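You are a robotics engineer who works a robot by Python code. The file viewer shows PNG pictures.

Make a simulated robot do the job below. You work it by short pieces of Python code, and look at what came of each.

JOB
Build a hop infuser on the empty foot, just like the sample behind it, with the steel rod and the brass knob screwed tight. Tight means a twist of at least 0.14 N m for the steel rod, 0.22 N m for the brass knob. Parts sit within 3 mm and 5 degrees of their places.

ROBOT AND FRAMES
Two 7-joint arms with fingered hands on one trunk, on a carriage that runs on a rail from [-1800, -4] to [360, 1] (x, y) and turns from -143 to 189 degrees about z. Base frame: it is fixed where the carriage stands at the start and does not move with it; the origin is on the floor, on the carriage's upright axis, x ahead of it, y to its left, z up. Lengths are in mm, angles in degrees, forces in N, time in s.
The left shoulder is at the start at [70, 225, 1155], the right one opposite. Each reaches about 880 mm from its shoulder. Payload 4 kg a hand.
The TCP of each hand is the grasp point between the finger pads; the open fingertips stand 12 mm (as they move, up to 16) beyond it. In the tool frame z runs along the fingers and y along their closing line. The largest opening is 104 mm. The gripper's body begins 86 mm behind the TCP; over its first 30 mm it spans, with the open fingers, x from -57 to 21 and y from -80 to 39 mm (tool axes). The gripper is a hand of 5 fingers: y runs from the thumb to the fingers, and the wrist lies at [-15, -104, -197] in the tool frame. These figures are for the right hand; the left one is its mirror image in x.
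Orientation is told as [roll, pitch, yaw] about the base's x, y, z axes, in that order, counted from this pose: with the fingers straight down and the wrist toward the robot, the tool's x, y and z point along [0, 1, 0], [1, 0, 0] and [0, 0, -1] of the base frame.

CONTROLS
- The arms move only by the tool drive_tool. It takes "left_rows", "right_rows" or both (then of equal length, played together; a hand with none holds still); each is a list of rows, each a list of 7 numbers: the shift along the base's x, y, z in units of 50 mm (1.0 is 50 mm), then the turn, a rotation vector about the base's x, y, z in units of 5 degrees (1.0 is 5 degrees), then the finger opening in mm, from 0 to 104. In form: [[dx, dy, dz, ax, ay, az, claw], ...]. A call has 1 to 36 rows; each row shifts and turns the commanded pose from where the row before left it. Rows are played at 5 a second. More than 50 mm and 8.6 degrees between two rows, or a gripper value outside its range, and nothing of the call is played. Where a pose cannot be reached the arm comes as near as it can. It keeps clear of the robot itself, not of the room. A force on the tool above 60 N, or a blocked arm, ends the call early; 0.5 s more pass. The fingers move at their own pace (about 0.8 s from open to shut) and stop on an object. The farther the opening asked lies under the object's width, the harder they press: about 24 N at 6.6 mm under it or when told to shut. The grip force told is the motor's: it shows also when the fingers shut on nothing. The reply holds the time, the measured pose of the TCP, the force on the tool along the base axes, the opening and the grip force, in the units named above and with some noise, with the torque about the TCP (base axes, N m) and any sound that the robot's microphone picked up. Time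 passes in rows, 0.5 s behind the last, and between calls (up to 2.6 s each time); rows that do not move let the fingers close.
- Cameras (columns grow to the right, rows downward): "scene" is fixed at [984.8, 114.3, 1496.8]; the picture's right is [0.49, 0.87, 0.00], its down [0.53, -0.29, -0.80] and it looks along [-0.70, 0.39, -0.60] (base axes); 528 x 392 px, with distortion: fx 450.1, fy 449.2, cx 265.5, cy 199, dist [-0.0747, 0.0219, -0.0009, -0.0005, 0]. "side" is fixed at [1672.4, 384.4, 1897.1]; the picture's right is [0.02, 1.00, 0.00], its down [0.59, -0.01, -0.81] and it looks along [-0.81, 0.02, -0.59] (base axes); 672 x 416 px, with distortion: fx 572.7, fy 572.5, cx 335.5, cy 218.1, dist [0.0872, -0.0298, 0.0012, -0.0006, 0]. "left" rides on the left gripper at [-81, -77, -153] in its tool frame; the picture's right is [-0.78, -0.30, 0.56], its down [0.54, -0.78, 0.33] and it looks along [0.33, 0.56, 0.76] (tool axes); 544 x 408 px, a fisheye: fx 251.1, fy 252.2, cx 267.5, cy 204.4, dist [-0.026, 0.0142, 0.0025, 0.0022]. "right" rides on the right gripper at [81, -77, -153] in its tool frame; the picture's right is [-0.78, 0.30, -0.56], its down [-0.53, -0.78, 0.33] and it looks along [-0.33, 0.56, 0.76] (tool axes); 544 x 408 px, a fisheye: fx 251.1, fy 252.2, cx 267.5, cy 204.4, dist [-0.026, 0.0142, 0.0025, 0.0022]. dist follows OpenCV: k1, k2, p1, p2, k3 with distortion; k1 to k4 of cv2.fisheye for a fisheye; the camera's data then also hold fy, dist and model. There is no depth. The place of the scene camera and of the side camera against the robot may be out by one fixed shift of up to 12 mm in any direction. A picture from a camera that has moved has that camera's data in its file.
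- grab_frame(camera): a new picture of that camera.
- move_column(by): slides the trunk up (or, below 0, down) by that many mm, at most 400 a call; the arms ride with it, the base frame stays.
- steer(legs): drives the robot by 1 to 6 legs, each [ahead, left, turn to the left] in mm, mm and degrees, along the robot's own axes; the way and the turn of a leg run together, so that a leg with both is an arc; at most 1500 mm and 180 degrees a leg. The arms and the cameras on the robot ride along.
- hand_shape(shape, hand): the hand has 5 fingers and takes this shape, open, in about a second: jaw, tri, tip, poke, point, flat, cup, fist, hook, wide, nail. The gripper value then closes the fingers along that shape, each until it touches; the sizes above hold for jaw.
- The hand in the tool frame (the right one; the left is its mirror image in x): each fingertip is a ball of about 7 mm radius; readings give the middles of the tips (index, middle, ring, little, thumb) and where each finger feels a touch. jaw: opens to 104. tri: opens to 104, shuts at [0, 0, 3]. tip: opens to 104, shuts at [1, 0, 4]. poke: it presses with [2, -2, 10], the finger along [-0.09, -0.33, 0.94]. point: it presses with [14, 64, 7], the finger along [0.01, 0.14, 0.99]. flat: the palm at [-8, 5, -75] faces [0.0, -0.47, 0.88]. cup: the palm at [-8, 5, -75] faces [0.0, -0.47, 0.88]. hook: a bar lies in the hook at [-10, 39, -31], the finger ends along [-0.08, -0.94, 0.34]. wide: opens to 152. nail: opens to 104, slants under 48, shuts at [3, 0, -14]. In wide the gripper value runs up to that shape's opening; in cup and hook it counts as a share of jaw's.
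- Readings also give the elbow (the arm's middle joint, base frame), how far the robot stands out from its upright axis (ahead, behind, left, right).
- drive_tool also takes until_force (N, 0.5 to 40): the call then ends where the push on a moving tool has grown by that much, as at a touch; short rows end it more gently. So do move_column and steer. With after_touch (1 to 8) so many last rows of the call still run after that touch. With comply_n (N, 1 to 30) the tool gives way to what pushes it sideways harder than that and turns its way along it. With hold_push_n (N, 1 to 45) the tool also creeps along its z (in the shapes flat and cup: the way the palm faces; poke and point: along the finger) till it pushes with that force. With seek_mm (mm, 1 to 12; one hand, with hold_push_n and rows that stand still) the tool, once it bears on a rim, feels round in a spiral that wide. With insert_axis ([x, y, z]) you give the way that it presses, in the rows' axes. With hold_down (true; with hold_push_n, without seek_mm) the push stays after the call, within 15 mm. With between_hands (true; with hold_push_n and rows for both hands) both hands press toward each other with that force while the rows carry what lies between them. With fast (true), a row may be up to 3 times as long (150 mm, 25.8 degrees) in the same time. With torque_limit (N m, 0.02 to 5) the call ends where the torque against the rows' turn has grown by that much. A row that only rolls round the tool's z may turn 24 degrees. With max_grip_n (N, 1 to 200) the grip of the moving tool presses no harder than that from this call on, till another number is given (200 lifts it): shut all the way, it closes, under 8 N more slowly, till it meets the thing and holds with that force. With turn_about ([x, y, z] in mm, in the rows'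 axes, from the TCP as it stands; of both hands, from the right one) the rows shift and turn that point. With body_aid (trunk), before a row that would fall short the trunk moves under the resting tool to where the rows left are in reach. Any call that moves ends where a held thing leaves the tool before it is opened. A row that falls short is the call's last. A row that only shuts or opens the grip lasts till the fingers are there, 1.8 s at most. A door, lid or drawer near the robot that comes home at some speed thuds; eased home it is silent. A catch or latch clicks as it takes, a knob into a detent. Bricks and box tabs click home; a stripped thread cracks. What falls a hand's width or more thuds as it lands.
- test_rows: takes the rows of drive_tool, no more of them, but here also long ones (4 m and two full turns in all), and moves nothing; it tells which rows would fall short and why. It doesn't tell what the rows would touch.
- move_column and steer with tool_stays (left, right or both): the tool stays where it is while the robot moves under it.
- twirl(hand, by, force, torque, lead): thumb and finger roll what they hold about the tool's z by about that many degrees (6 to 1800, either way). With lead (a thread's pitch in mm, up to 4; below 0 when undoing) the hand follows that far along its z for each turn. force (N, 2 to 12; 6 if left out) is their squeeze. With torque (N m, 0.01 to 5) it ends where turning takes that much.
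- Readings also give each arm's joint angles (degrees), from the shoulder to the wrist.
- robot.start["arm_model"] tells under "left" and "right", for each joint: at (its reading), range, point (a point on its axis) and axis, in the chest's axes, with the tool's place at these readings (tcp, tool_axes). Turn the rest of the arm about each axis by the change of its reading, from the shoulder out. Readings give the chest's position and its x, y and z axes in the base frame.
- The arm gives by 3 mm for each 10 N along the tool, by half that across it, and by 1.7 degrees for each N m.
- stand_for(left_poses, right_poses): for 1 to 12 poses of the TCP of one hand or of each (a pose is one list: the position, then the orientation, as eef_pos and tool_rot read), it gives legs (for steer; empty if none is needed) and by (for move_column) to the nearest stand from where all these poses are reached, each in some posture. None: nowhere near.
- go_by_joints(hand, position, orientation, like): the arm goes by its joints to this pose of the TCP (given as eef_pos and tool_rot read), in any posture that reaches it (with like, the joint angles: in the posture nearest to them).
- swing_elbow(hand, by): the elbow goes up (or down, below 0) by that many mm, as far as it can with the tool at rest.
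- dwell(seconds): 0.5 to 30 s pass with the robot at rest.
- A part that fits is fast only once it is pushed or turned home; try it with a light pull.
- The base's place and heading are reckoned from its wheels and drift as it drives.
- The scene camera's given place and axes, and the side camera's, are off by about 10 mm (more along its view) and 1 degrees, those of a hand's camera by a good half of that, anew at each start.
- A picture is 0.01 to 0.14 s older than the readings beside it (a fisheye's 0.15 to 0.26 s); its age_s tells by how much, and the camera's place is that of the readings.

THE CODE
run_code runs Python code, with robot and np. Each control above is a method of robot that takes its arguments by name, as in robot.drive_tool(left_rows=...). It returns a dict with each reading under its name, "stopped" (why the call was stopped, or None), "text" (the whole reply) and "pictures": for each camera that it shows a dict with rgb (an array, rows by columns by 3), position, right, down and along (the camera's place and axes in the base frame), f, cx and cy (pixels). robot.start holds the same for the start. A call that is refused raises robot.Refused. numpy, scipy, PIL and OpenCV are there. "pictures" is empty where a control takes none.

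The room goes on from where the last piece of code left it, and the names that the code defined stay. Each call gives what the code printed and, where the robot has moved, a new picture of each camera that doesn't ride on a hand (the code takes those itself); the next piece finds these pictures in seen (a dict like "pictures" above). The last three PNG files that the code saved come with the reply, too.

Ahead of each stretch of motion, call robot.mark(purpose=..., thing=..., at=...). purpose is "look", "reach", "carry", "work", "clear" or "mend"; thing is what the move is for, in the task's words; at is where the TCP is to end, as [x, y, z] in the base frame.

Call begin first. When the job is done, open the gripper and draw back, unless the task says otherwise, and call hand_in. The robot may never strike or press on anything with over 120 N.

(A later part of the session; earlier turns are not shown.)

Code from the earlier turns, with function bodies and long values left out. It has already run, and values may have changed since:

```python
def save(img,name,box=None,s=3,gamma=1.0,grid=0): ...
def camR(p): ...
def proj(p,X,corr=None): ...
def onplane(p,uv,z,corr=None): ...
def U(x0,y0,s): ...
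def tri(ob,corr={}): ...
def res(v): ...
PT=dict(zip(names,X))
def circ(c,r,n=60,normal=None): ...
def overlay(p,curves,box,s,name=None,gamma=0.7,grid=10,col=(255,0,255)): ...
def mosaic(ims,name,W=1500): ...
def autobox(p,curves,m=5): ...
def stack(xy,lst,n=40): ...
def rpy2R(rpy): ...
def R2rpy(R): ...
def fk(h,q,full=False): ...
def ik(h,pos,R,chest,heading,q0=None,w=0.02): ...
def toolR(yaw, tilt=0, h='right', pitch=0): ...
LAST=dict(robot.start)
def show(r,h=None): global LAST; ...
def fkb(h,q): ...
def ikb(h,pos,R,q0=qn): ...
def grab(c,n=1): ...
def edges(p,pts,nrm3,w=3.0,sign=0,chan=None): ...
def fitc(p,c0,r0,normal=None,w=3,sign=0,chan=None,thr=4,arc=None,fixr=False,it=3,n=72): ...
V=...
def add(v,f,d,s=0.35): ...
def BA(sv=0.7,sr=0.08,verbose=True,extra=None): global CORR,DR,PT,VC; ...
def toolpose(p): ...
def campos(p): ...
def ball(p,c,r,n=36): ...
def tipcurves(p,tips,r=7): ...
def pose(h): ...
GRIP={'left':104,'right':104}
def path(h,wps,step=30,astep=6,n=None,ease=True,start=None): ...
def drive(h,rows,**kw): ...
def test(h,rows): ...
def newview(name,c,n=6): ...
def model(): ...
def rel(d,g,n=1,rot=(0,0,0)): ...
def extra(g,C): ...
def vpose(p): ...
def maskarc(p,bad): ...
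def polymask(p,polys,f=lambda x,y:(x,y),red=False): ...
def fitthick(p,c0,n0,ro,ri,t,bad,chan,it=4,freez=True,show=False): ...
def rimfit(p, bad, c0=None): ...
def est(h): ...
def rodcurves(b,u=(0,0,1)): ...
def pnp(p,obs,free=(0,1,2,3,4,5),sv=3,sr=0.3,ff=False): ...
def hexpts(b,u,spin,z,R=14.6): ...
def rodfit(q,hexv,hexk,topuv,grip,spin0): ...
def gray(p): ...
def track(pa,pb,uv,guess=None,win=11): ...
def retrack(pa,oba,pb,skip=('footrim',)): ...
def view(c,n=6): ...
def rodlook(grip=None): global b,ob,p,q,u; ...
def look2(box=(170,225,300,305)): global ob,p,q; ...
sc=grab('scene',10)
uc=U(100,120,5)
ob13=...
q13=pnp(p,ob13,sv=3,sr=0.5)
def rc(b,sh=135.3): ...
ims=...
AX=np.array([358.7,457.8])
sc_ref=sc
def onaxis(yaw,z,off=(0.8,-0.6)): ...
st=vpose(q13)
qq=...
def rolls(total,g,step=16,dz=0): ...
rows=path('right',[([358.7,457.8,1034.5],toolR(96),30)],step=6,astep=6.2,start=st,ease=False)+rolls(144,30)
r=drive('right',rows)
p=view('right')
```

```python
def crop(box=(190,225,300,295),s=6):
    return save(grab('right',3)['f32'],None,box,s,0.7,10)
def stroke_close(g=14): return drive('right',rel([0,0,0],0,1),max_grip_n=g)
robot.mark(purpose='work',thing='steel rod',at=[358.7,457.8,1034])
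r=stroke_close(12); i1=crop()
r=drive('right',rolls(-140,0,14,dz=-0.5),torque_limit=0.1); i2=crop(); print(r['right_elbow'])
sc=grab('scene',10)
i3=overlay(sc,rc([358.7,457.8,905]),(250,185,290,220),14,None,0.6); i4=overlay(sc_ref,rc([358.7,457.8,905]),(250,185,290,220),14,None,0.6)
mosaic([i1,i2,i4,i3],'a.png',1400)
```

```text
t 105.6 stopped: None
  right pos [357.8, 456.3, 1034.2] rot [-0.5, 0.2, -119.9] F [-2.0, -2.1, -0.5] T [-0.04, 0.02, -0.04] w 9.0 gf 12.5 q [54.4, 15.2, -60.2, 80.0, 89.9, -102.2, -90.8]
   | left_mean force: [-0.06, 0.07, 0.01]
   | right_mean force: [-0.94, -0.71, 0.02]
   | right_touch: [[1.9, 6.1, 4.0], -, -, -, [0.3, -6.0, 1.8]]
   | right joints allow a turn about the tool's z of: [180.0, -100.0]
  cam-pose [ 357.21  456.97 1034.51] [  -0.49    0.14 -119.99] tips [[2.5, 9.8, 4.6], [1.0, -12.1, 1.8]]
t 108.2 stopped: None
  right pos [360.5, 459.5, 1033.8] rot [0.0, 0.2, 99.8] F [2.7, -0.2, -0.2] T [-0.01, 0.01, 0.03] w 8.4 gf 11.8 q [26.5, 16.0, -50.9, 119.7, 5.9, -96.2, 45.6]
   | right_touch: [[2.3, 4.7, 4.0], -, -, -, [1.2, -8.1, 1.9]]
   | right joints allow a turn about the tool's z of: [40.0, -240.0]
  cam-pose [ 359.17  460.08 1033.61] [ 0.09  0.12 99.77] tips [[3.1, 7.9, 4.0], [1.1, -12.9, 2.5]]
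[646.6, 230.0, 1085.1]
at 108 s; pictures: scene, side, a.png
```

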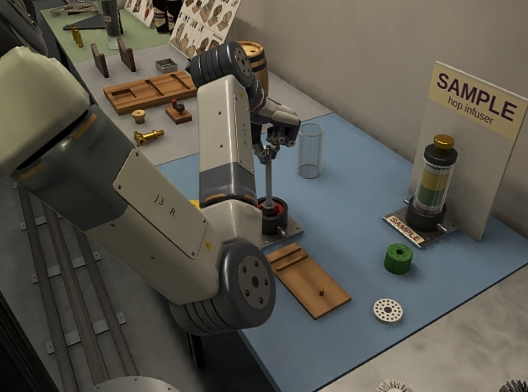

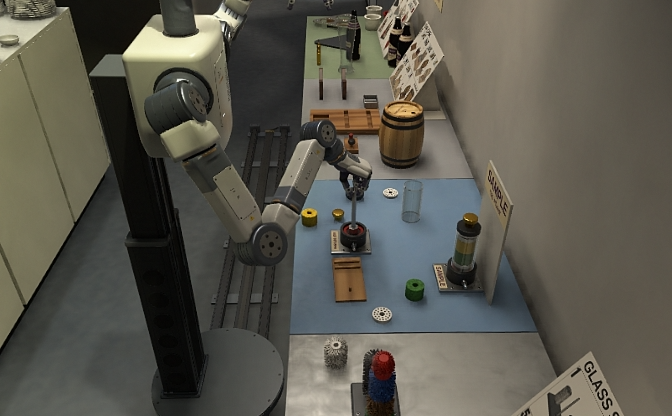

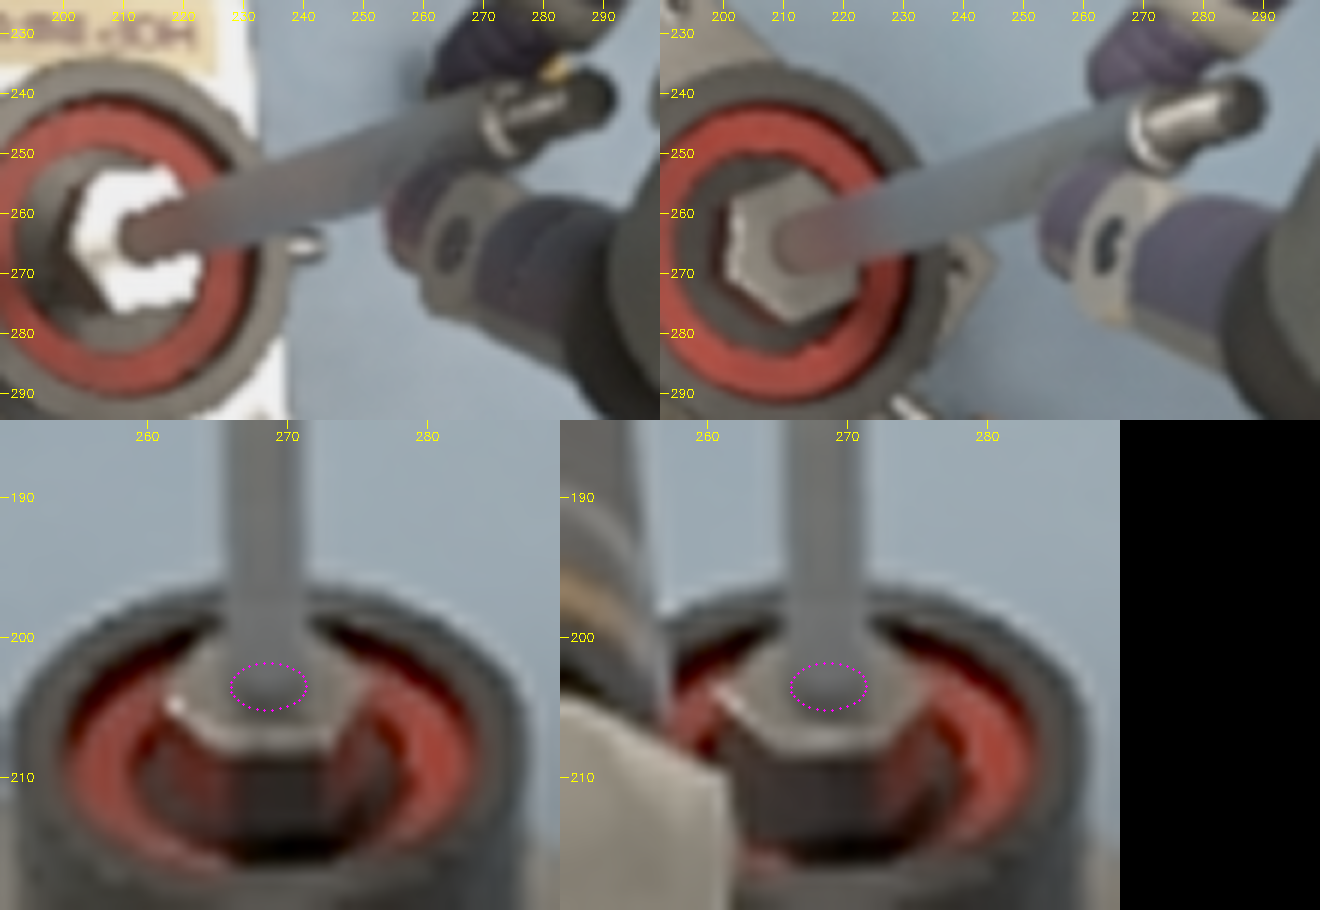

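```python
def yawnow():
    y=LAST['right_tool_rot'][2]; return y+360 if y<0 else y
def hexdrop(sc):
    # height of the hex's front top edge in the scene picture, against the reference
    out=[]
    for im in (sc_ref,sc):
        g=im['f32'][203:213,266:272].mean((1,2)); f=np.interp(np.arange(0,9.01,.02),np.arange(10),g); lvl=(g[3:6].max()+g[6:9].min())/2
        k=np.where((f[:-1]>=lvl)&(f[1:]<lvl))[0]; out.append(203+k[-1]*.02 if len(k) else np.nan)
    return out
def stroke(top=255,bot=97,grip=18,lim=0.1,dz=-0.5,op=28):
    r=robot.drive_tool(right_rows=rel([0,0,0],op,1)+rolls(top-yawnow(),op,20)+rel([0,0,0],0,1),max_grip_n=grip); show(r,'right'); GRIP['right']=0
    i1=crop(s=4)
    r=robot.drive_tool(right_rows=rolls(bot-yawnow(),0,16,dz=dz),torque_limit=lim); show(r,'right')
    i2=crop(s=4); sc=grab('scene',8); print('   hex edge',hexdrop(sc),np.array(r['right_fingertips'])[[0,4]].tolist())
    return r,[i1,i2,overlay(sc,rc([358.7,457.8,905]),(250,192,290,220),10,None,0.6)]
robot.mark(purpose='work',thing='steel rod',at=[358.7,457.8,1032.5])
ims=[]
for i in range(3):
    r,im=stroke(); ims+=im
    if r['stopped']: break
mosaic(ims,'a.png',1300)
```

```text
t 112.9 stopped: None
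  right pos [359.6, 457.4, 1032.3] rot [-0.5, 0.2, -104.9] F [-0.3, -2.7, 0.0] T [0.0, 0.02, 0.01] w 9.1 gf 17.9 q [62.1, 13.7, -71.4, 75.4, 96.6, -103.5, -103.6]
   | right_touch: [[0.8, 5.8, 3.3], -, -, -, [-0.2, -3.9, 2.4]]
   | right joints allow a turn about the tool's z of: [200.0, -80.0]
t 115.7 stopped: None
  right pos [359.4, 457.4, 1032.1] rot [-0.1, 0.2, 97.0] F [-0.3, -0.3, 0.1] T [-0.02, 0.01, 0.01] w 8.5 gf 18.6 q [34.9, 20.6, -60.5, 119.4, 10.5, -96.6, 58.2]
   | right_touch: [[0.9, 5.9, 3.8], -, -, -, [0.3, -5.9, 2.0]]
   | right joints allow a turn about the tool's z of: [30.0, -240.0]
   hex edge [np.float64(208.08), np.float64(208.8)] [[1.2, 9.2, 5.2], [0.3, -10.8, 2.4]]
t 120.4 stopped: None
  right pos [359.0, 457.5, 1032.0] rot [-0.1, 0.1, -104.8] F [-0.8, 0.2, 0.5] T [-0.05, -0.01, 0.02] w 7.4 gf 17.9 q [63.0, 13.6, -73.1, 74.8, 97.9, -102.6, -104.0]
   | right_touch: [[1.8, 6.2, 3.9], -, -, -, [-1.0, -5.1, 2.3]]
   | right joints allow a turn about the tool's z of: [180.0, -80.0]
t 123.0 stopped: None
  right pos [360.3, 457.5, 1031.5] rot [0.1, 0.3, 97.0] F [2.0, -1.9, 0.3] T [0.02, -0.02, 0.02] w 6.8 gf 17.9 q [36.7, 22.1, -62.4, 119.6, 12.2, -95.7, 60.4]
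   | right_touch: [[1.2, 6.5, 4.4], -, -, -, [1.0, -5.5, 2.9]]
   | right joints allow a turn about the tool's z of: [30.0, -240.0]
   hex edge [np.float64(208.08), np.float64(210.36)] [[3.1, 9.5, 3.7], [-0.7, -10.8, 3.7]]
t 127.8 stopped: None
  right pos [359.8, 456.4, 1031.6] rot [-0.3, 0.0, -105.2] F [-0.6, -0.2, 0.9] T [0.0, 0.01, -0.01] w 7.2 gf 17.9 q [63.7, 14.1, -74.4, 75.1, 99.0, -101.4, -103.9]
   | right_touch: [[-0.4, 5.5, 3.9], -, -, -, [0.4, -5.1, 3.2]]
   | right joints allow a turn about the tool's z of: [190.0, -80.0]
t 130.4 stopped: None
  right pos [360.1, 456.4, 1031.4] rot [-0.2, 0.3, 96.9] F [0.9, -2.8, 1.8] T [-0.04, 0.01, 0.05] w 6.3 gf 17.5 q [38.5, 22.5, -64.5, 119.3, 13.0, -95.6, 62.2]
   | right_touch: [[0.2, 5.2, 4.0], -, -, -, [-0.1, -6.6, 3.6]]
   | right joints allow a turn about the tool's z of: [30.0, -240.0]
   hex edge [np.float64(208.08), np.float64(208.72)] [[1.2, 8.8, 3.8], [-0.3, -10.8, 2.7]]
at 130 s; pictures: scene, side, a.png
```

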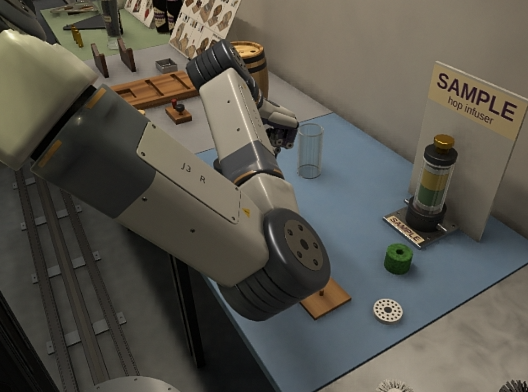

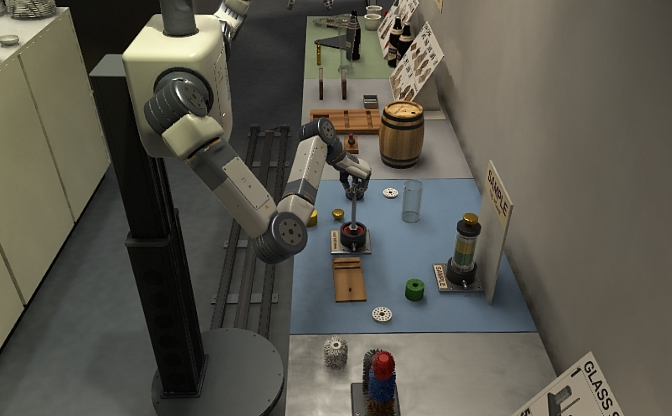

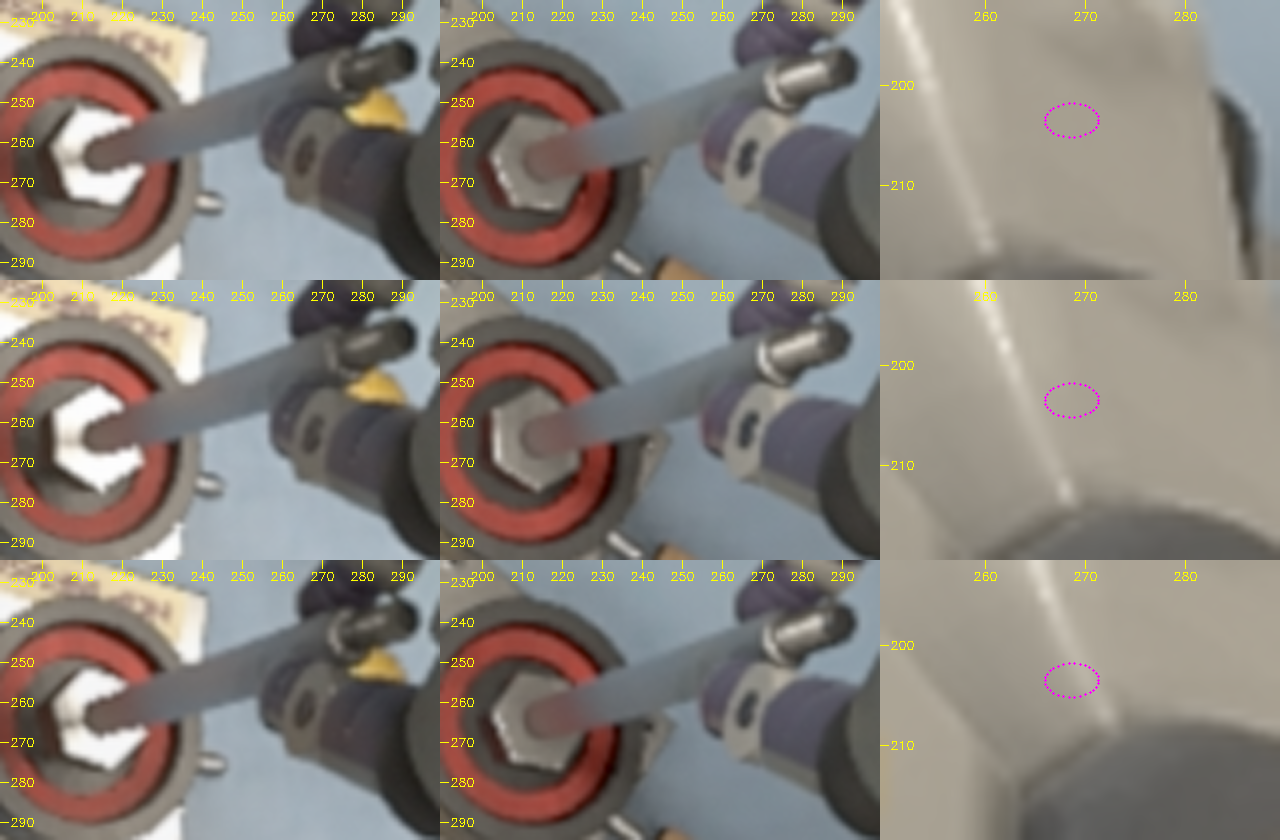

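```python
p=view('right',8)
i1=overlay(p,model()['pts'],(90,200,330,380),6,'a.png',0.7,col=(255,0,0))
sd=grab('side',10)
i2=overlay(sd,rc([358.7,457.8,905])+model()['foot'][:2],(338,215,368,240),25,'b.png',0.7)
```

```text
at 130 s; pictures: a.png, b.png
```

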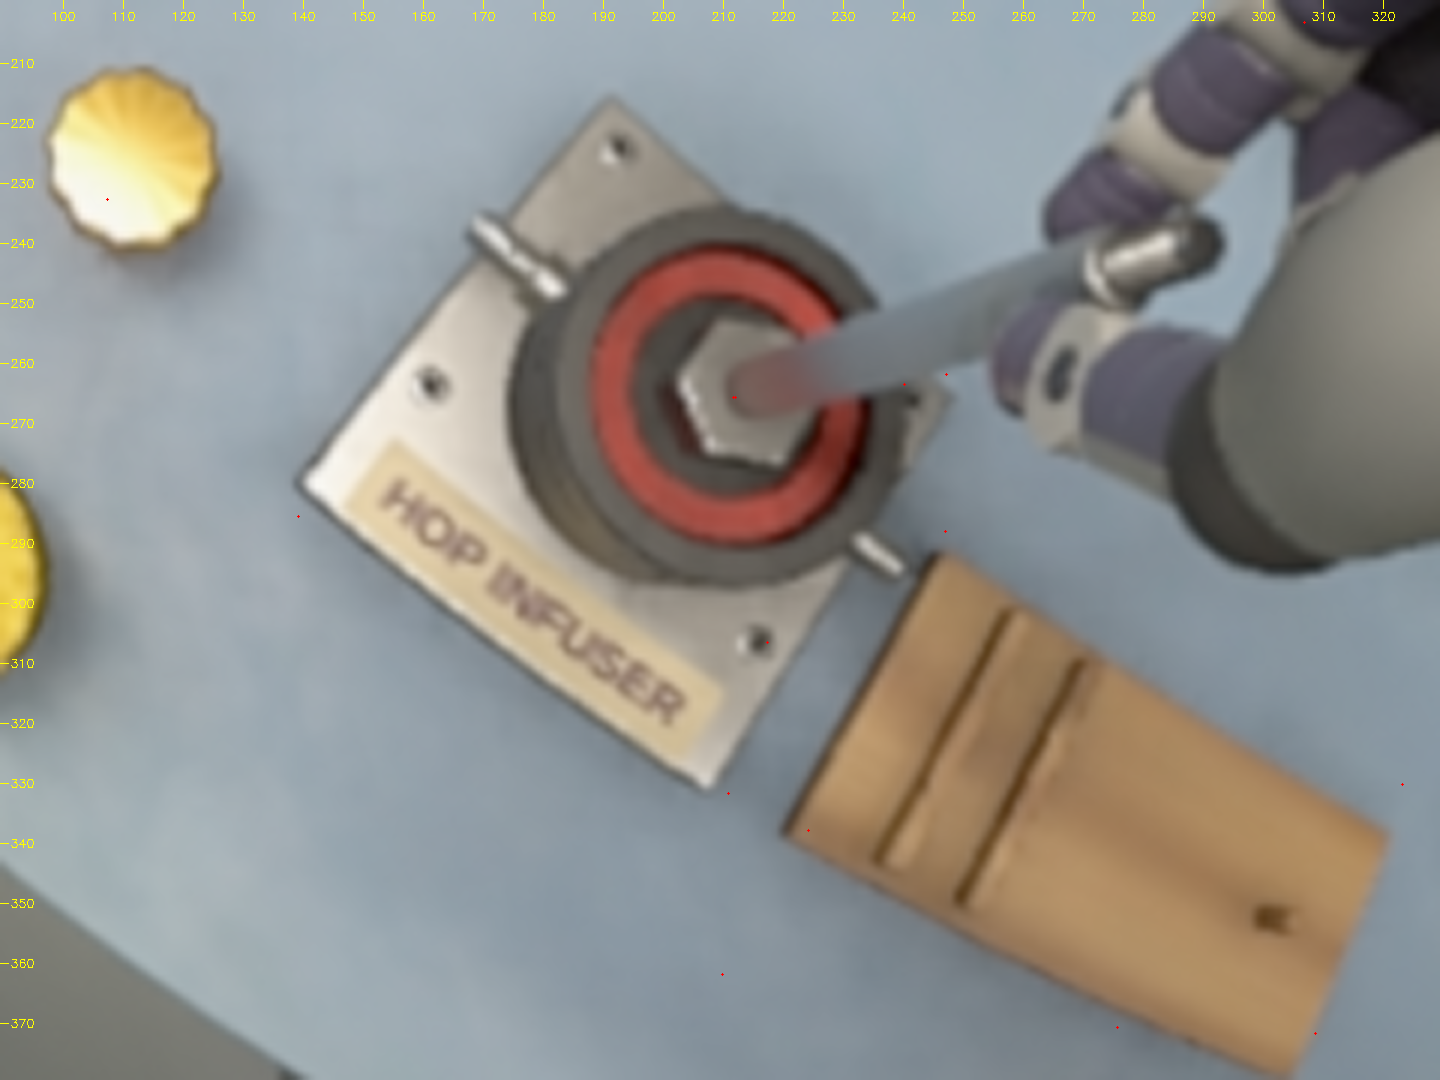

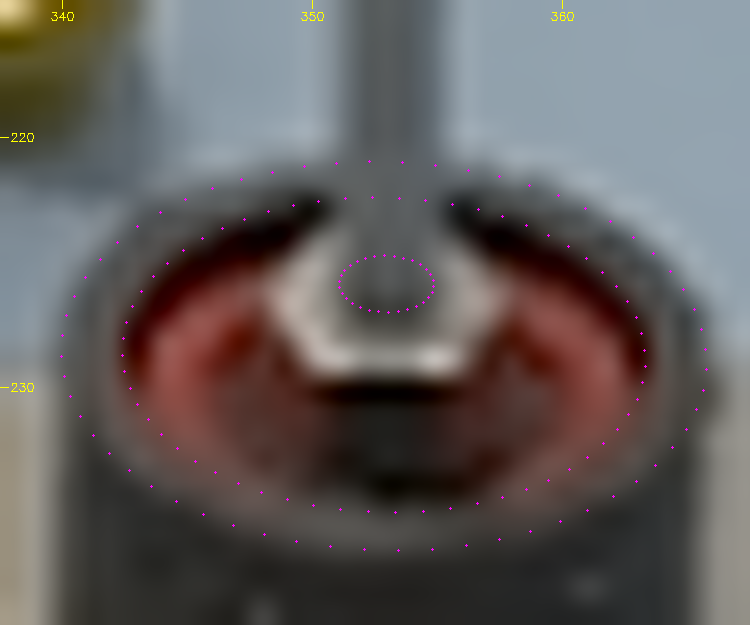

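```python
def stroke(top=255,bot=97,grip=18,lim=0.1,dz=-0.5,op=28):
    r=robot.drive_tool(right_rows=rel([0,0,0],op,1)+rolls(top-yawnow(),op,20)+rel([0,0,0],0,1),max_grip_n=grip); show(r,'right'); GRIP['right']=0
    i1=crop(s=4)
    r=robot.drive_tool(right_rows=rolls(bot-yawnow(),0,16,dz=dz),torque_limit=lim); show(r,'right')
    i2=crop(s=4); sd=grab('side',8); print('   tips',np.array(r['right_fingertips'])[[0,4]].tolist())
    return r,[i1,i2,overlay(sd,rc([358.7,457.8,905]),(341,218,365,238),14,None,0.6)]
robot.mark(purpose='work',thing='steel rod',at=[358.7,457.8,1029.5])
ims=[]
for i in range(4):
    r,im=stroke(); ims+=im
    if r['stopped'] or abs(r['right_ft_torque'][2])>0.08: break
mosaic(ims,'a.png',1300)
```

```text
t 135.3 stopped: None
  right pos [357.9, 458.8, 1030.3] rot [-0.3, 0.5, -104.8] F [-0.9, 0.5, 0.2] T [-0.04, -0.02, -0.03] w 9.0 gf 17.6 q [64.8, 14.2, -76.4, 75.1, 100.0, -100.3, -104.3]
   | right_touch: [[1.9, 7.1, 3.8], -, -, -, [-0.1, -5.3, 1.6]]
   | right joints allow a turn about the tool's z of: [190.0, -80.0]
t 138.1 stopped: None
  right pos [358.5, 457.1, 1030.4] rot [-0.2, 0.5, 96.9] F [1.6, -2.8, 0.4] T [-0.01, -0.02, 0.02] w 8.6 gf 17.8 q [41.0, 23.6, -67.2, 119.2, 14.8, -94.8, 65.0]
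   | right_touch: [[0.2, 6.0, 3.5], -, -, -, [0.1, -5.4, 3.0]]
   | right joints allow a turn about the tool's z of: [30.0, -240.0]
   tips [[1.7, 9.6, 2.8], [0.1, -10.0, 2.7]]
t 142.6 stopped: None
  right pos [359.4, 457.1, 1029.3] rot [-0.4, 0.3, -104.8] F [-2.9, -0.4, -0.2] T [-0.02, 0.01, -0.03] w 6.4 gf 15.6 q [66.0, 14.6, -78.8, 74.7, 101.8, -98.6, -105.2]
   | right_touch: [[1.2, 7.1, 3.2], -, -, -, [-0.2, -4.3, 3.0]]
   | right joints allow a turn about the tool's z of: [190.0, -80.0]
t 145.3 stopped: None
  right pos [358.9, 457.7, 1028.2] rot [0.0, 0.3, 96.8] F [-0.3, -3.4, -0.8] T [-0.02, 0.02, 0.03] w 6.4 gf 18.0 q [42.5, 24.3, -69.1, 119.1, 15.5, -94.0, 67.0]
   | right_touch: [[1.3, 6.2, 4.0], -, -, -, [2.2, -5.0, 2.3]]
   | right joints allow a turn about the tool's z of: [30.0, -240.0]
   tips [[0.9, 10.4, 3.8], [1.9, -11.0, 3.0]]
t 150.2 stopped: None
  right pos [359.6, 457.9, 1028.0] rot [-0.4, 0.5, -104.9] F [0.6, -1.6, 0.2] T [-0.03, -0.01, -0.01] w 6.8 gf 8.0 q [67.4, 14.9, -80.8, 75.0, 103.3, -97.2, -105.1]
   | right_touch: [[0.5, 7.6, 3.5], -, -, -, [-0.1, -4.6, 2.7]]
   | right joints allow a turn about the tool's z of: [190.0, -80.0]
t 152.8 stopped: None
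  right pos [356.6, 456.1, 1026.7] rot [-0.1, 0.1, 97.0] F [-0.4, -0.5, -0.8] T [0.01, -0.02, 0.04] w 5.5 gf 17.9 q [45.1, 25.2, -72.0, 119.1, 17.0, -93.1, 69.4]
   | right_touch: [[0.6, 5.6, 4.0], -, -, -, [0.3, -6.1, 2.6]]
   | right joints allow a turn about the tool's z of: [30.0, -240.0]
   tips [[1.4, 8.9, 3.7], [0.2, -10.4, 2.5]]
t 157.8 stopped: None
  right pos [358.4, 457.0, 1027.4] rot [-0.3, 0.1, -105.0] F [1.3, -2.6, 0.5] T [-0.06, -0.05, 0.06] w 4.8 gf 17.7 q [68.1, 15.0, -82.2, 74.9, 104.5, -96.3, -105.4]
   | right_touch: [[1.1, 5.4, 4.3], -, -, -, [-1.6, -5.3, 1.8]]
   | right joints allow a turn about the tool's z of: [190.0, -80.0]
t 160.5 stopped: None
  right pos [359.6, 458.1, 1027.6] rot [-0.2, 0.0, 96.9] F [2.2, -0.1, 0.0] T [0.01, 0.02, 0.04] w 4.3 gf 18.1 q [47.5, 25.7, -74.4, 119.0, 18.0, -92.6, 71.6]
   | right_touch: [[1.3, 4.7, 3.0], -, -, -, [1.3, -6.6, 2.7]]
   | right joints allow a turn about the tool's z of: [30.0, -240.0]
   tips [[1.7, 8.3, 4.3], [1.2, -12.9, 2.8]]
at 161 s; pictures: scene, side, a.png
```

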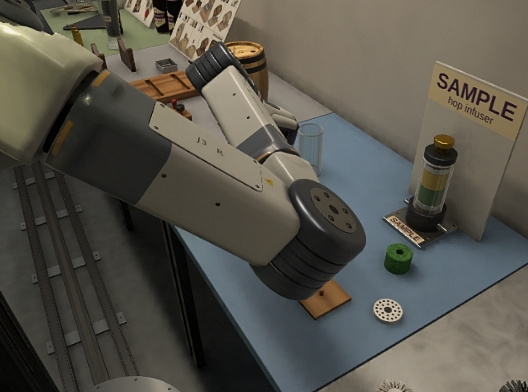

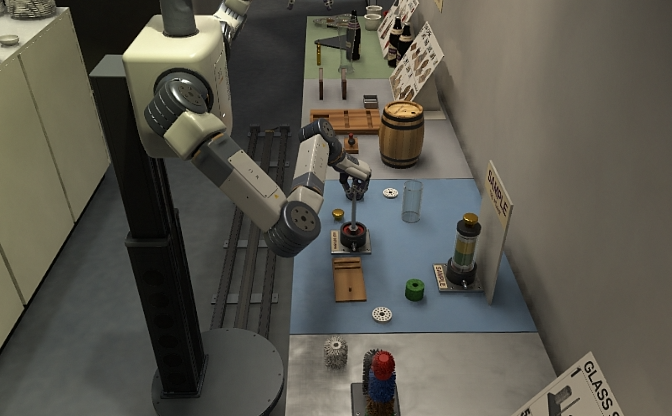

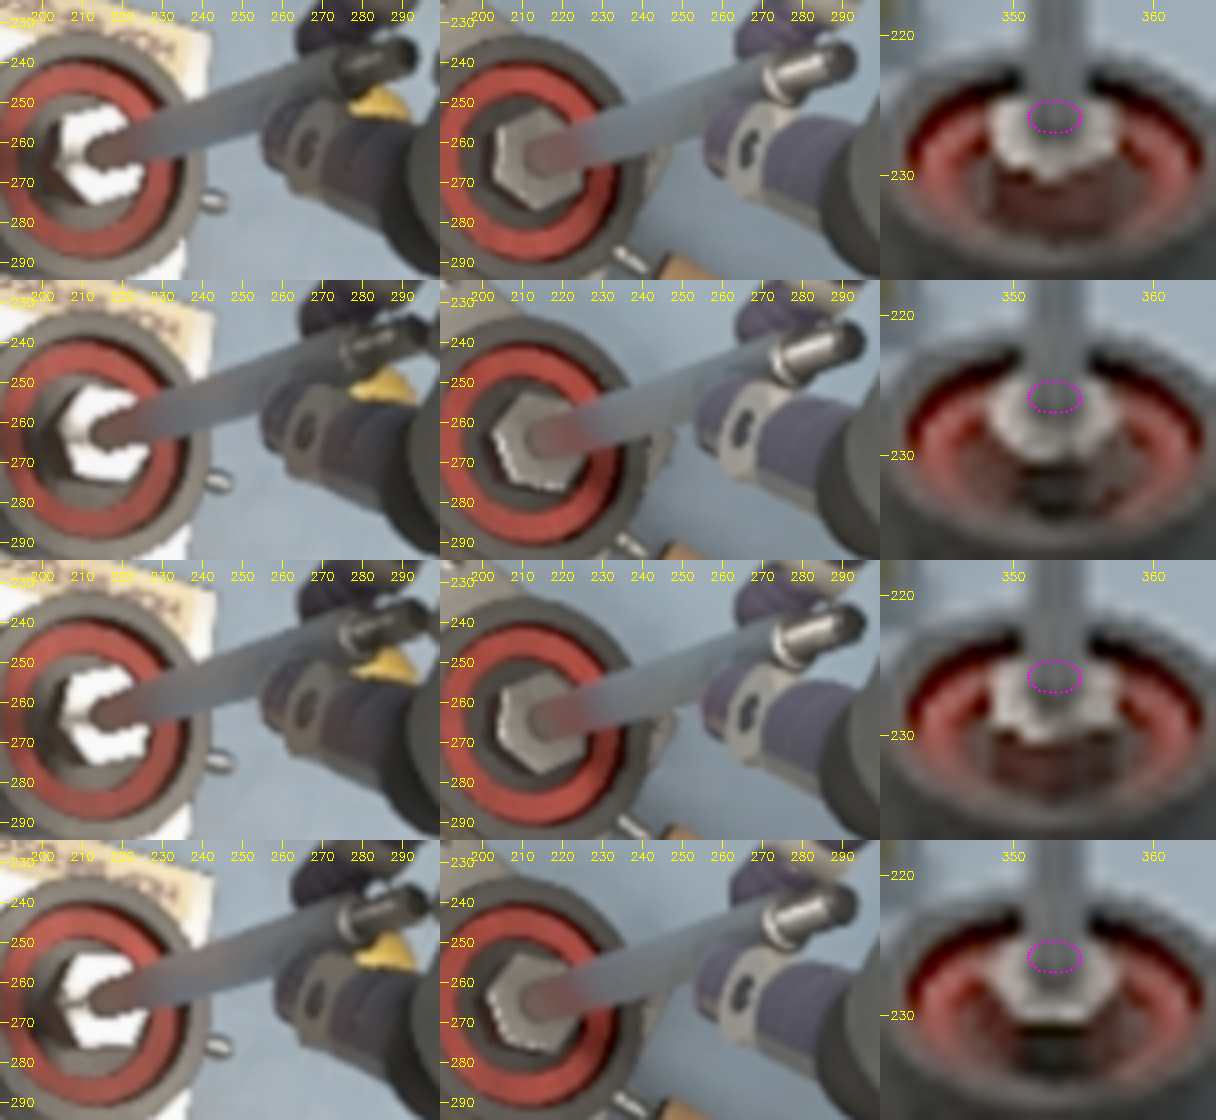

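```python
robot.mark(purpose='work',thing='steel rod',at=[358.7,457.8,1027])
ims=[]
for i in range(3):
    r,im=stroke(dz=-0.2); ims+=im
    if r['stopped'] or abs(r['right_ft_torque'][2])>0.07: break
mosaic(ims,'a.png',1300)
```

```text
t 165.3 stopped: None
  right pos [359.7, 458.0, 1027.0] rot [-0.4, 0.5, -104.9] F [-0.7, -1.5, 0.3] T [-0.04, 0.01, -0.01] w 7.7 gf 15.8 q [71.5, 15.3, -87.3, 75.0, 108.4, -93.2, -106.4]
   | right_touch: [[1.4, 7.2, 4.2], -, -, -, [-0.6, -5.4, 1.5]]
   | right joints allow a turn about the tool's z of: [250.0, -80.0]
t 168.0 stopped: stopped in row 8 (right hand): the torque grew by the amount asked; the commanded pose is now the measured one
  right pos [357.3, 454.4, 1026.8] rot [0.2, 0.1, 150.5] F [-1.3, -1.7, -0.1] T [-0.02, 0.02, 0.12] w 5.2 gf 17.8 q [64.1, 38.0, -87.0, 113.9, 54.5, -51.1, 19.8]
   | right_touch: [[2.0, 4.0, 2.8], -, -, -, [-5.7, -5.1, 1.8]]
   | right joints allow a turn about the tool's z of: [140.0, -190.0]
   | stopped in row 8 (right hand): the torque grew by the amount asked; the commanded pose is now the measured one
   tips [[4.1, 6.8, 3.0], [-7.9, -8.6, 1.9]]
at 168 s; pictures: scene, side, a.png
```

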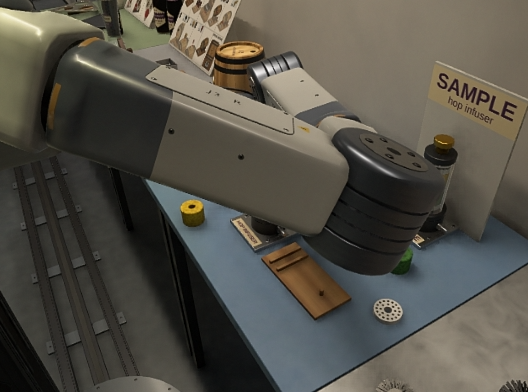

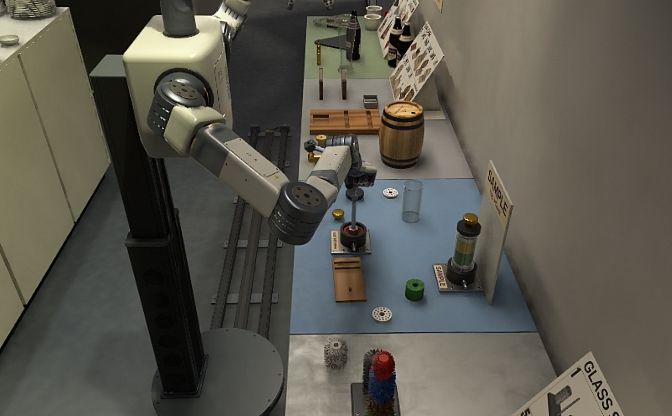

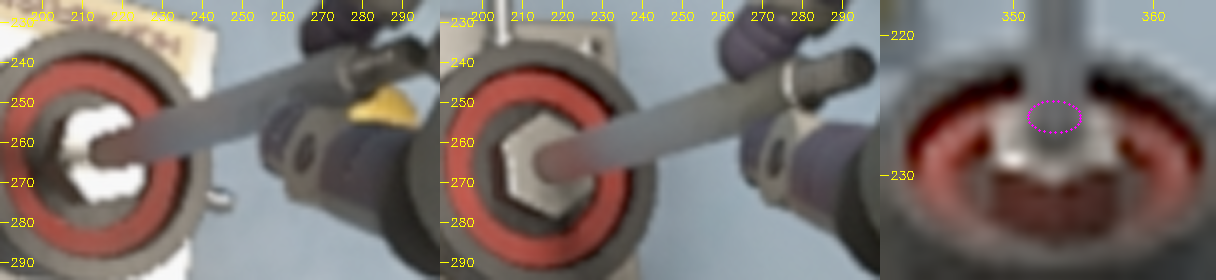

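```python
robot.mark(purpose='work',thing='steel rod',at=[358,456,1027])
def tq(h='right',n=4):
    global LAST
    T=[];F=[]
    for i in range(n):
        r=robot.dwell(seconds=0.5); T.append(r[h+'_ft_torque']); F.append(r[h+'_mean force'])
    LAST=r; print('  torque',np.mean(T,0),np.array(T)[:,2],'F',np.mean(F,0),'gf',r[h+'_finger_force'],np.array(r[h+'_fingertips'])[[0,4]].tolist()); return np.mean(T,0)
r=drive('right',rel([0,0,0],0,1)+rel([0,0,0],0,6,rot=(0,0,-18)),torque_limit=0.09,max_grip_n=200)
tq(n=2)
sd=grab('side',8)
mosaic([crop(),overlay(sd,rc([358.7,457.8,905]),(341,218,365,238),20,None,0.6)],'a.png')
```

```text
t 169.6 stopped: stopped in row 5 (right hand): the held thing left the tool; the commanded pose is now the measured one
  right pos [349.1, 455.4, 1027.0] rot [0.3, 0.0, 141.4] F [-7.6, -0.2, -2.5] T [0.03, 0.01, -0.01] w 5.8 gf 24.4 q [61.1, 36.4, -84.9, 115.8, 44.9, -56.4, 33.1]
   | right_touch: [[0.5, 0.8, -2.9], -, -, -, -]
   | right joints allow a turn about the tool's z of: [130.0, -200.0]
   | stopped in row 5 (right hand): the held thing left the tool; the commanded pose is now the measured one
  cam-pose [ 349.6   456.55 1025.74] [  0.19   0.07 141.23] tips [[2.3, -0.9, 0.7], [14.1, 16.7, -9.3]]
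  torque [ 0.    0.01 -0.04] [-0.06 -0.03] F [-7.22  0.56 -2.57] gf 23.7 [[2.3, -0.9, 0.7], [13.4, 17.9, -10.1]]
at 172 s; pictures: scene, side, a.png
```

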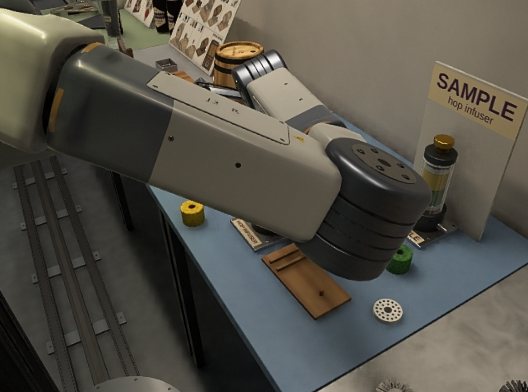

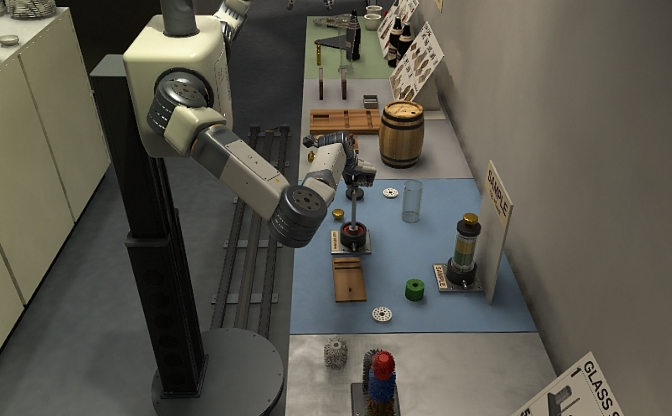

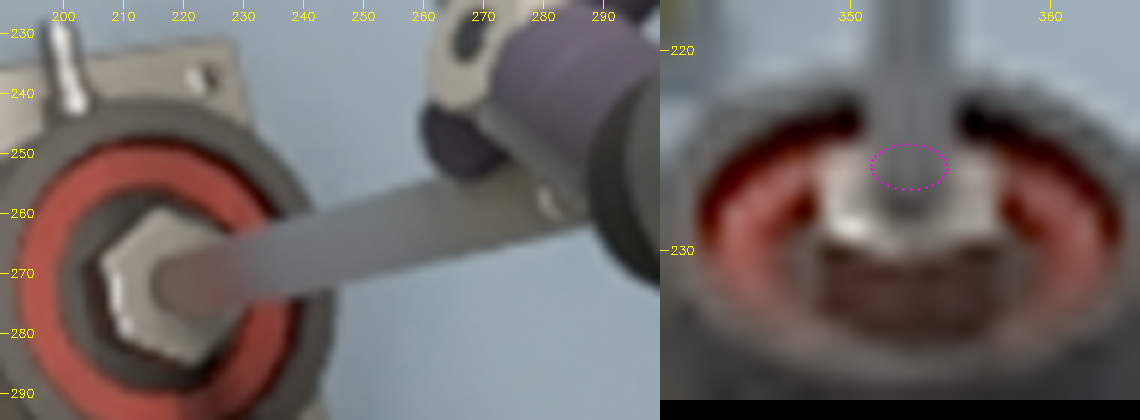

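```python
qq=np.array(LAST['right_joint angles'])
for t in (60,75):
  for y in (130,110,90,70,50):
    q_,e,mg,el=ikb('right',np.r_[AX,1015],toolR(y,t),qq); print(t,y,np.round(q_),round(e,1),round(mg),np.round(el))
st=est('right'); GRIP['right']=34
rows=path('right',[([358.7,457.8,1026],toolR(138,8),36),([358.7,457.8,1015],toolR(120,75),36)],step=6,astep=6.3,start=st)
test('right',rows+rolls(-60,36,6))
```

```text
60 130 [ 24.  28. -37.  88.  98. -62.  -3.] 0.0 51 [ 716.  211. 1103.]
60 110 [ 13.  33. -35. 102.  82. -42.  17.] 0.0 42 [ 740.  154. 1095.]
60 90 [  7.  37. -40. 114.  39. -27.  63.] 0.0 30 [ 758.  121. 1099.]
60 70 [ -7.  23. -32. 120.  -1. -36.  88.] 0.0 24 [ 687.   49. 1058.]
60 50 [-12.  12. -37. 121. -36. -47. 112.] 0.0 23 [ 627.   18. 1045.]
75 130 [ 21.  22. -30.  78. 107. -70.  -8.] 0.0 45 [ 683.  203. 1084.]
75 110 [  7.  22. -22.  94.  97. -52.   2.] 0.0 45 [ 687.  125. 1062.]
75 90 [ 16.  44. -57. 106.  58.  -0.  61.] 0.0 38 [ 790.  153. 1132.]
75 70 [-12.  20. -27. 113.  12. -15.  80.] 0.0 31 [ 671.   19. 1056.]
75 50 [-22.   2. -25. 114. -44. -19. 119.] 0.0 25 [ 572.  -40. 1053.]
27 rows: every row is in reach
right fingertips at the last pose, as now bent (base frame): [[362.0, 456.0, 1017.0], [413.0, 426.0, 1022.0], [420.0, 418.0, 1007.0], [427.0, 413.0, 996.0], [377.0, 469.0, 1030.0]]
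at 175 s; pictures: scene, side
```

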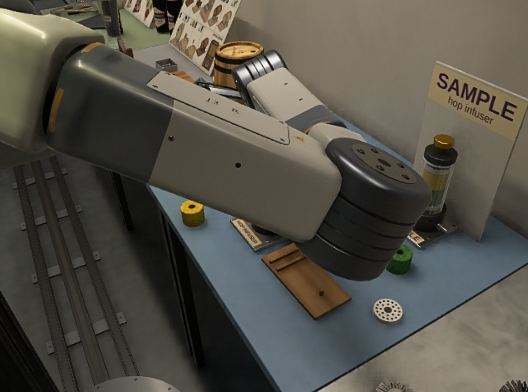

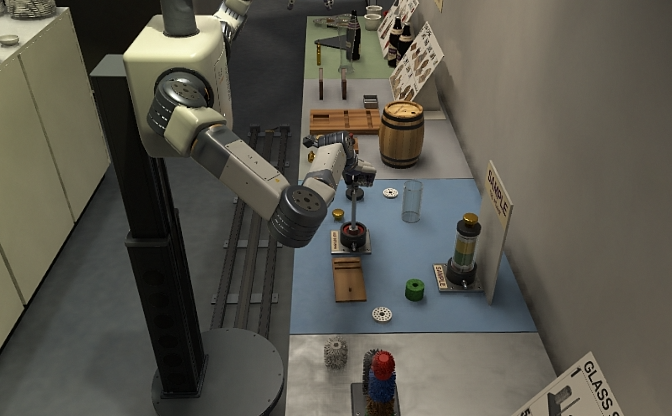

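```python
def axpose(yaw,tilt,z,off=(0.5,-0.6,2.5),h='right',ax=None):
    R=toolR(yaw,tilt,h); return np.r_[AX if ax is None else ax,z]-R@np.array(off),R
robot.mark(purpose='mend',thing='steel rod',at=list(axpose(140,72,1012)[0]))
r=drive('right',rel([0,0,0],38,1),max_grip_n=18)
st=est('right')
rows=path('right',[(*axpose(141,10,1023),38),(*axpose(140,40,1018),38),(*axpose(140,72,1012),32)],step=6,astep=6.3,start=st)+rel([0,0,0],32,1)
test('right',rows)
r=drive('right',rows)
p=view('right'); tp,Rt=vpose(p); print('axis in tool',Rt.T@(np.r_[AX,1012]-tp))
overlay(p,rc([358.7,457.8,899.8])+[circ(np.r_[AX,z],5.4,20) for z in (950,980,1012)]+model()['foot'][:2]+tipcurves(p,np.array(r['right_fingertips'])[[0,4]],6.5),(200,150,400,330),6,'a.png',0.7)
```

```text
t 177.5 stopped: None
  right pos [348.7, 456.6, 1025.8] rot [0.3, -0.1, 141.3] F [0.0, -0.4, 0.2] T [0.0, 0.03, 0.02] w 37.3 gf 0.1 q [61.1, 36.0, -84.8, 115.6, 44.6, -56.6, 33.2]
   | left_mean force: [-0.06, 0.03, -0.21]
   | right_mean force: [-0.6, -0.07, -0.01]
   | right joints allow a turn about the tool's z of: [130.0, -200.0]
  cam-pose [ 347.36  456.92 1024.83] [  0.22  -0.18 141.18] tips [[-0.4, 26.0, 3.7], [0.3, -25.7, 3.0]]
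16 rows: every row is in reach
right fingertips at the last pose, as now bent (base frame): [[343.0, 472.0, 1012.0], [399.0, 493.0, 1020.0], [409.0, 500.0, 1006.0], [416.0, 507.0, 998.0], [384.0, 440.0, 1012.0]]
t 180.8 stopped: None
  right pos [364.9, 458.2, 1012.3] rot [72.1, 0.1, 140.3] F [-0.2, 0.4, -0.2] T [0.02, 0.0, -0.01] w 31.6 gf 0.0 q [42.3, 31.2, -64.5, 69.7, 134.7, -65.2, -21.9]
   | right joints allow a turn about the tool's z of: [150.0, -50.0]
  cam-pose [ 365.39  457.91 1012.76] [ 72.17   0.13 140.31] tips [[0.0, 23.3, 3.4], [-0.9, -24.1, 3.2]]
axis in tool [0.62 5.08 4.38]
at 181 s; pictures: scene, side, a.png
```

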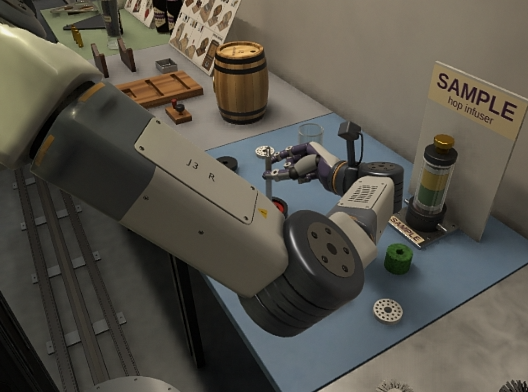

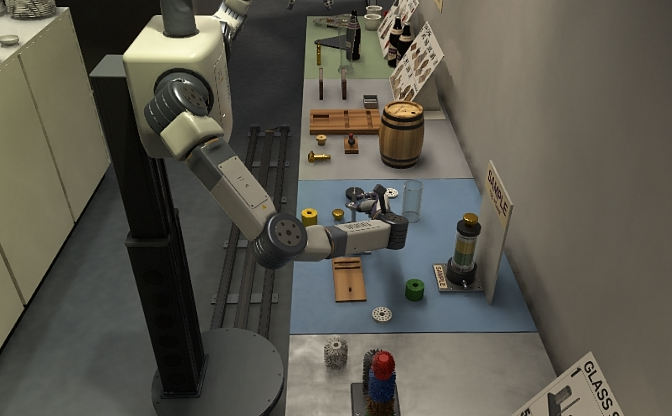

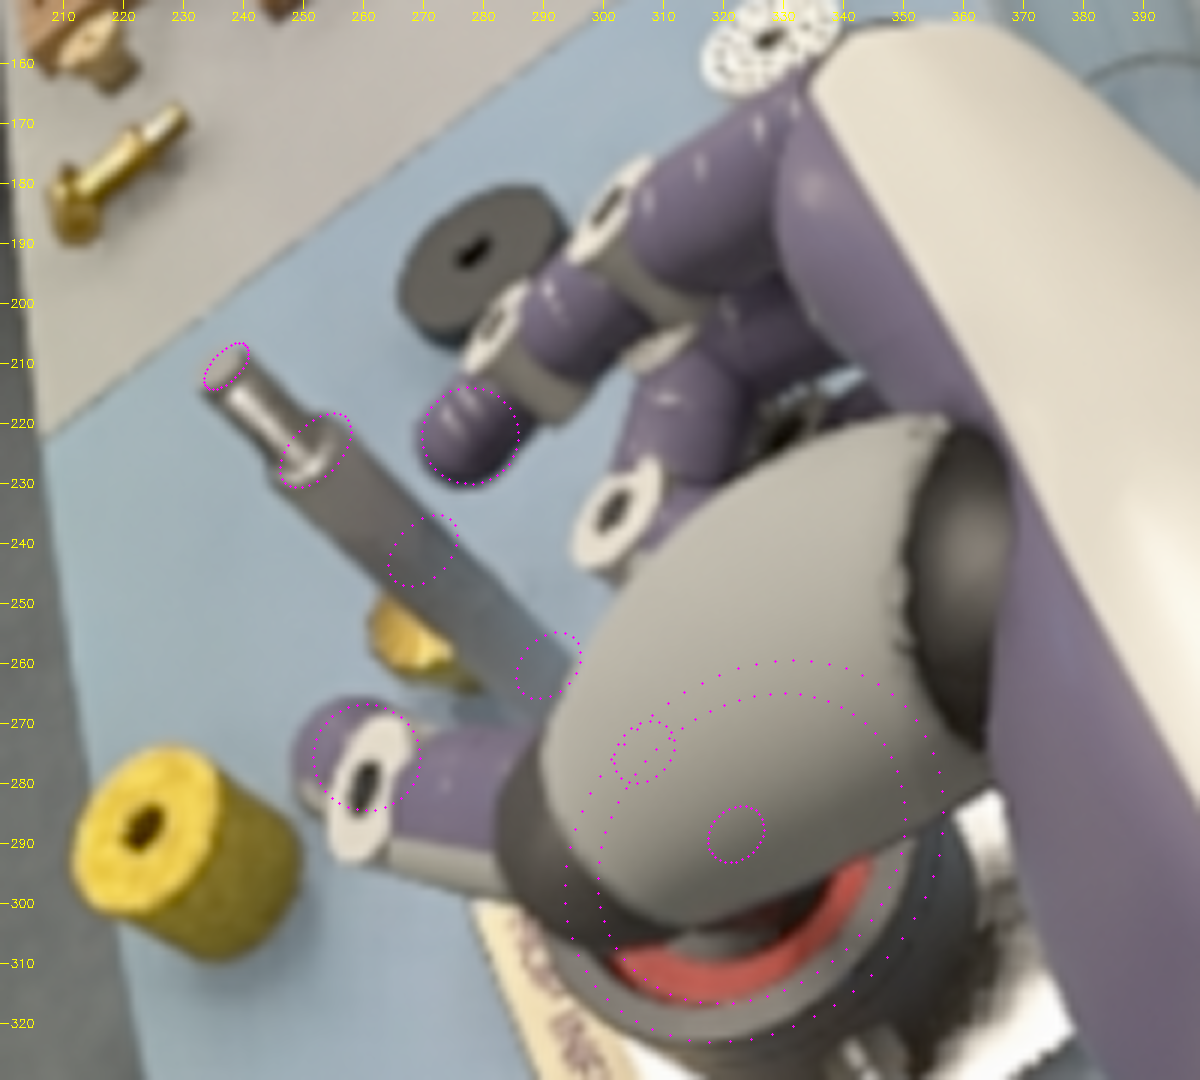

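```python
robot.mark(purpose='work',thing='steel rod',at=[360,459.2,1012.7])
r=drive('right',rel([-5.3,1.3,0],24,2)+rel([0,0,0],0,1)+rel([0,0,0],0,1),max_grip_n=18)
T0=tq(n=2)
p=view('right'); tp,Rt=vpose(p); print('axis in tool',Rt.T@(np.r_[AX,1012]-tp))
overlay(p,rc([358.7,457.8,899.8])+[circ(np.r_[AX,z],5.4,20) for z in (950,980,1012)]+tipcurves(p,np.array(r['right_fingertips'])[[0,4]],6.5),(220,195,320,295),8,'a.png',0.7)
```

```text
t 183.2 stopped: None
  right pos [362.2, 460.6, 1011.5] rot [71.9, 0.3, 140.2] F [2.2, 0.2, -0.2] T [-0.03, -0.09, -0.04] w 11.5 gf 17.6 q [42.6, 30.6, -64.6, 69.2, 134.3, -64.8, -21.6]
   | left_mean force: [0.06, 0.07, 0.1]
   | right_mean force: [2.13, 0.36, 0.08]
   | right_touch: [[5.6, 6.0, 4.1], -, -, -, [1.3, -4.5, 4.3]]
   | right joints allow a turn about the tool's z of: [150.0, -50.0]
  cam-pose [ 360.58  459.76 1011.12] [ 72.14   0.43 140.13] tips [[4.7, 10.3, 2.9], [1.3, -9.5, 2.6]]
  torque [-0.03 -0.01  0.01] [0.02 0.  ] F [ 2.79 -0.09 -0.24] gf 18.0 [[5.9, 9.8, 3.0], [2.2, -9.6, 1.9]]
axis in tool [1.92 0.12 2.18]
at 184 s; pictures: scene, side, a.png
```

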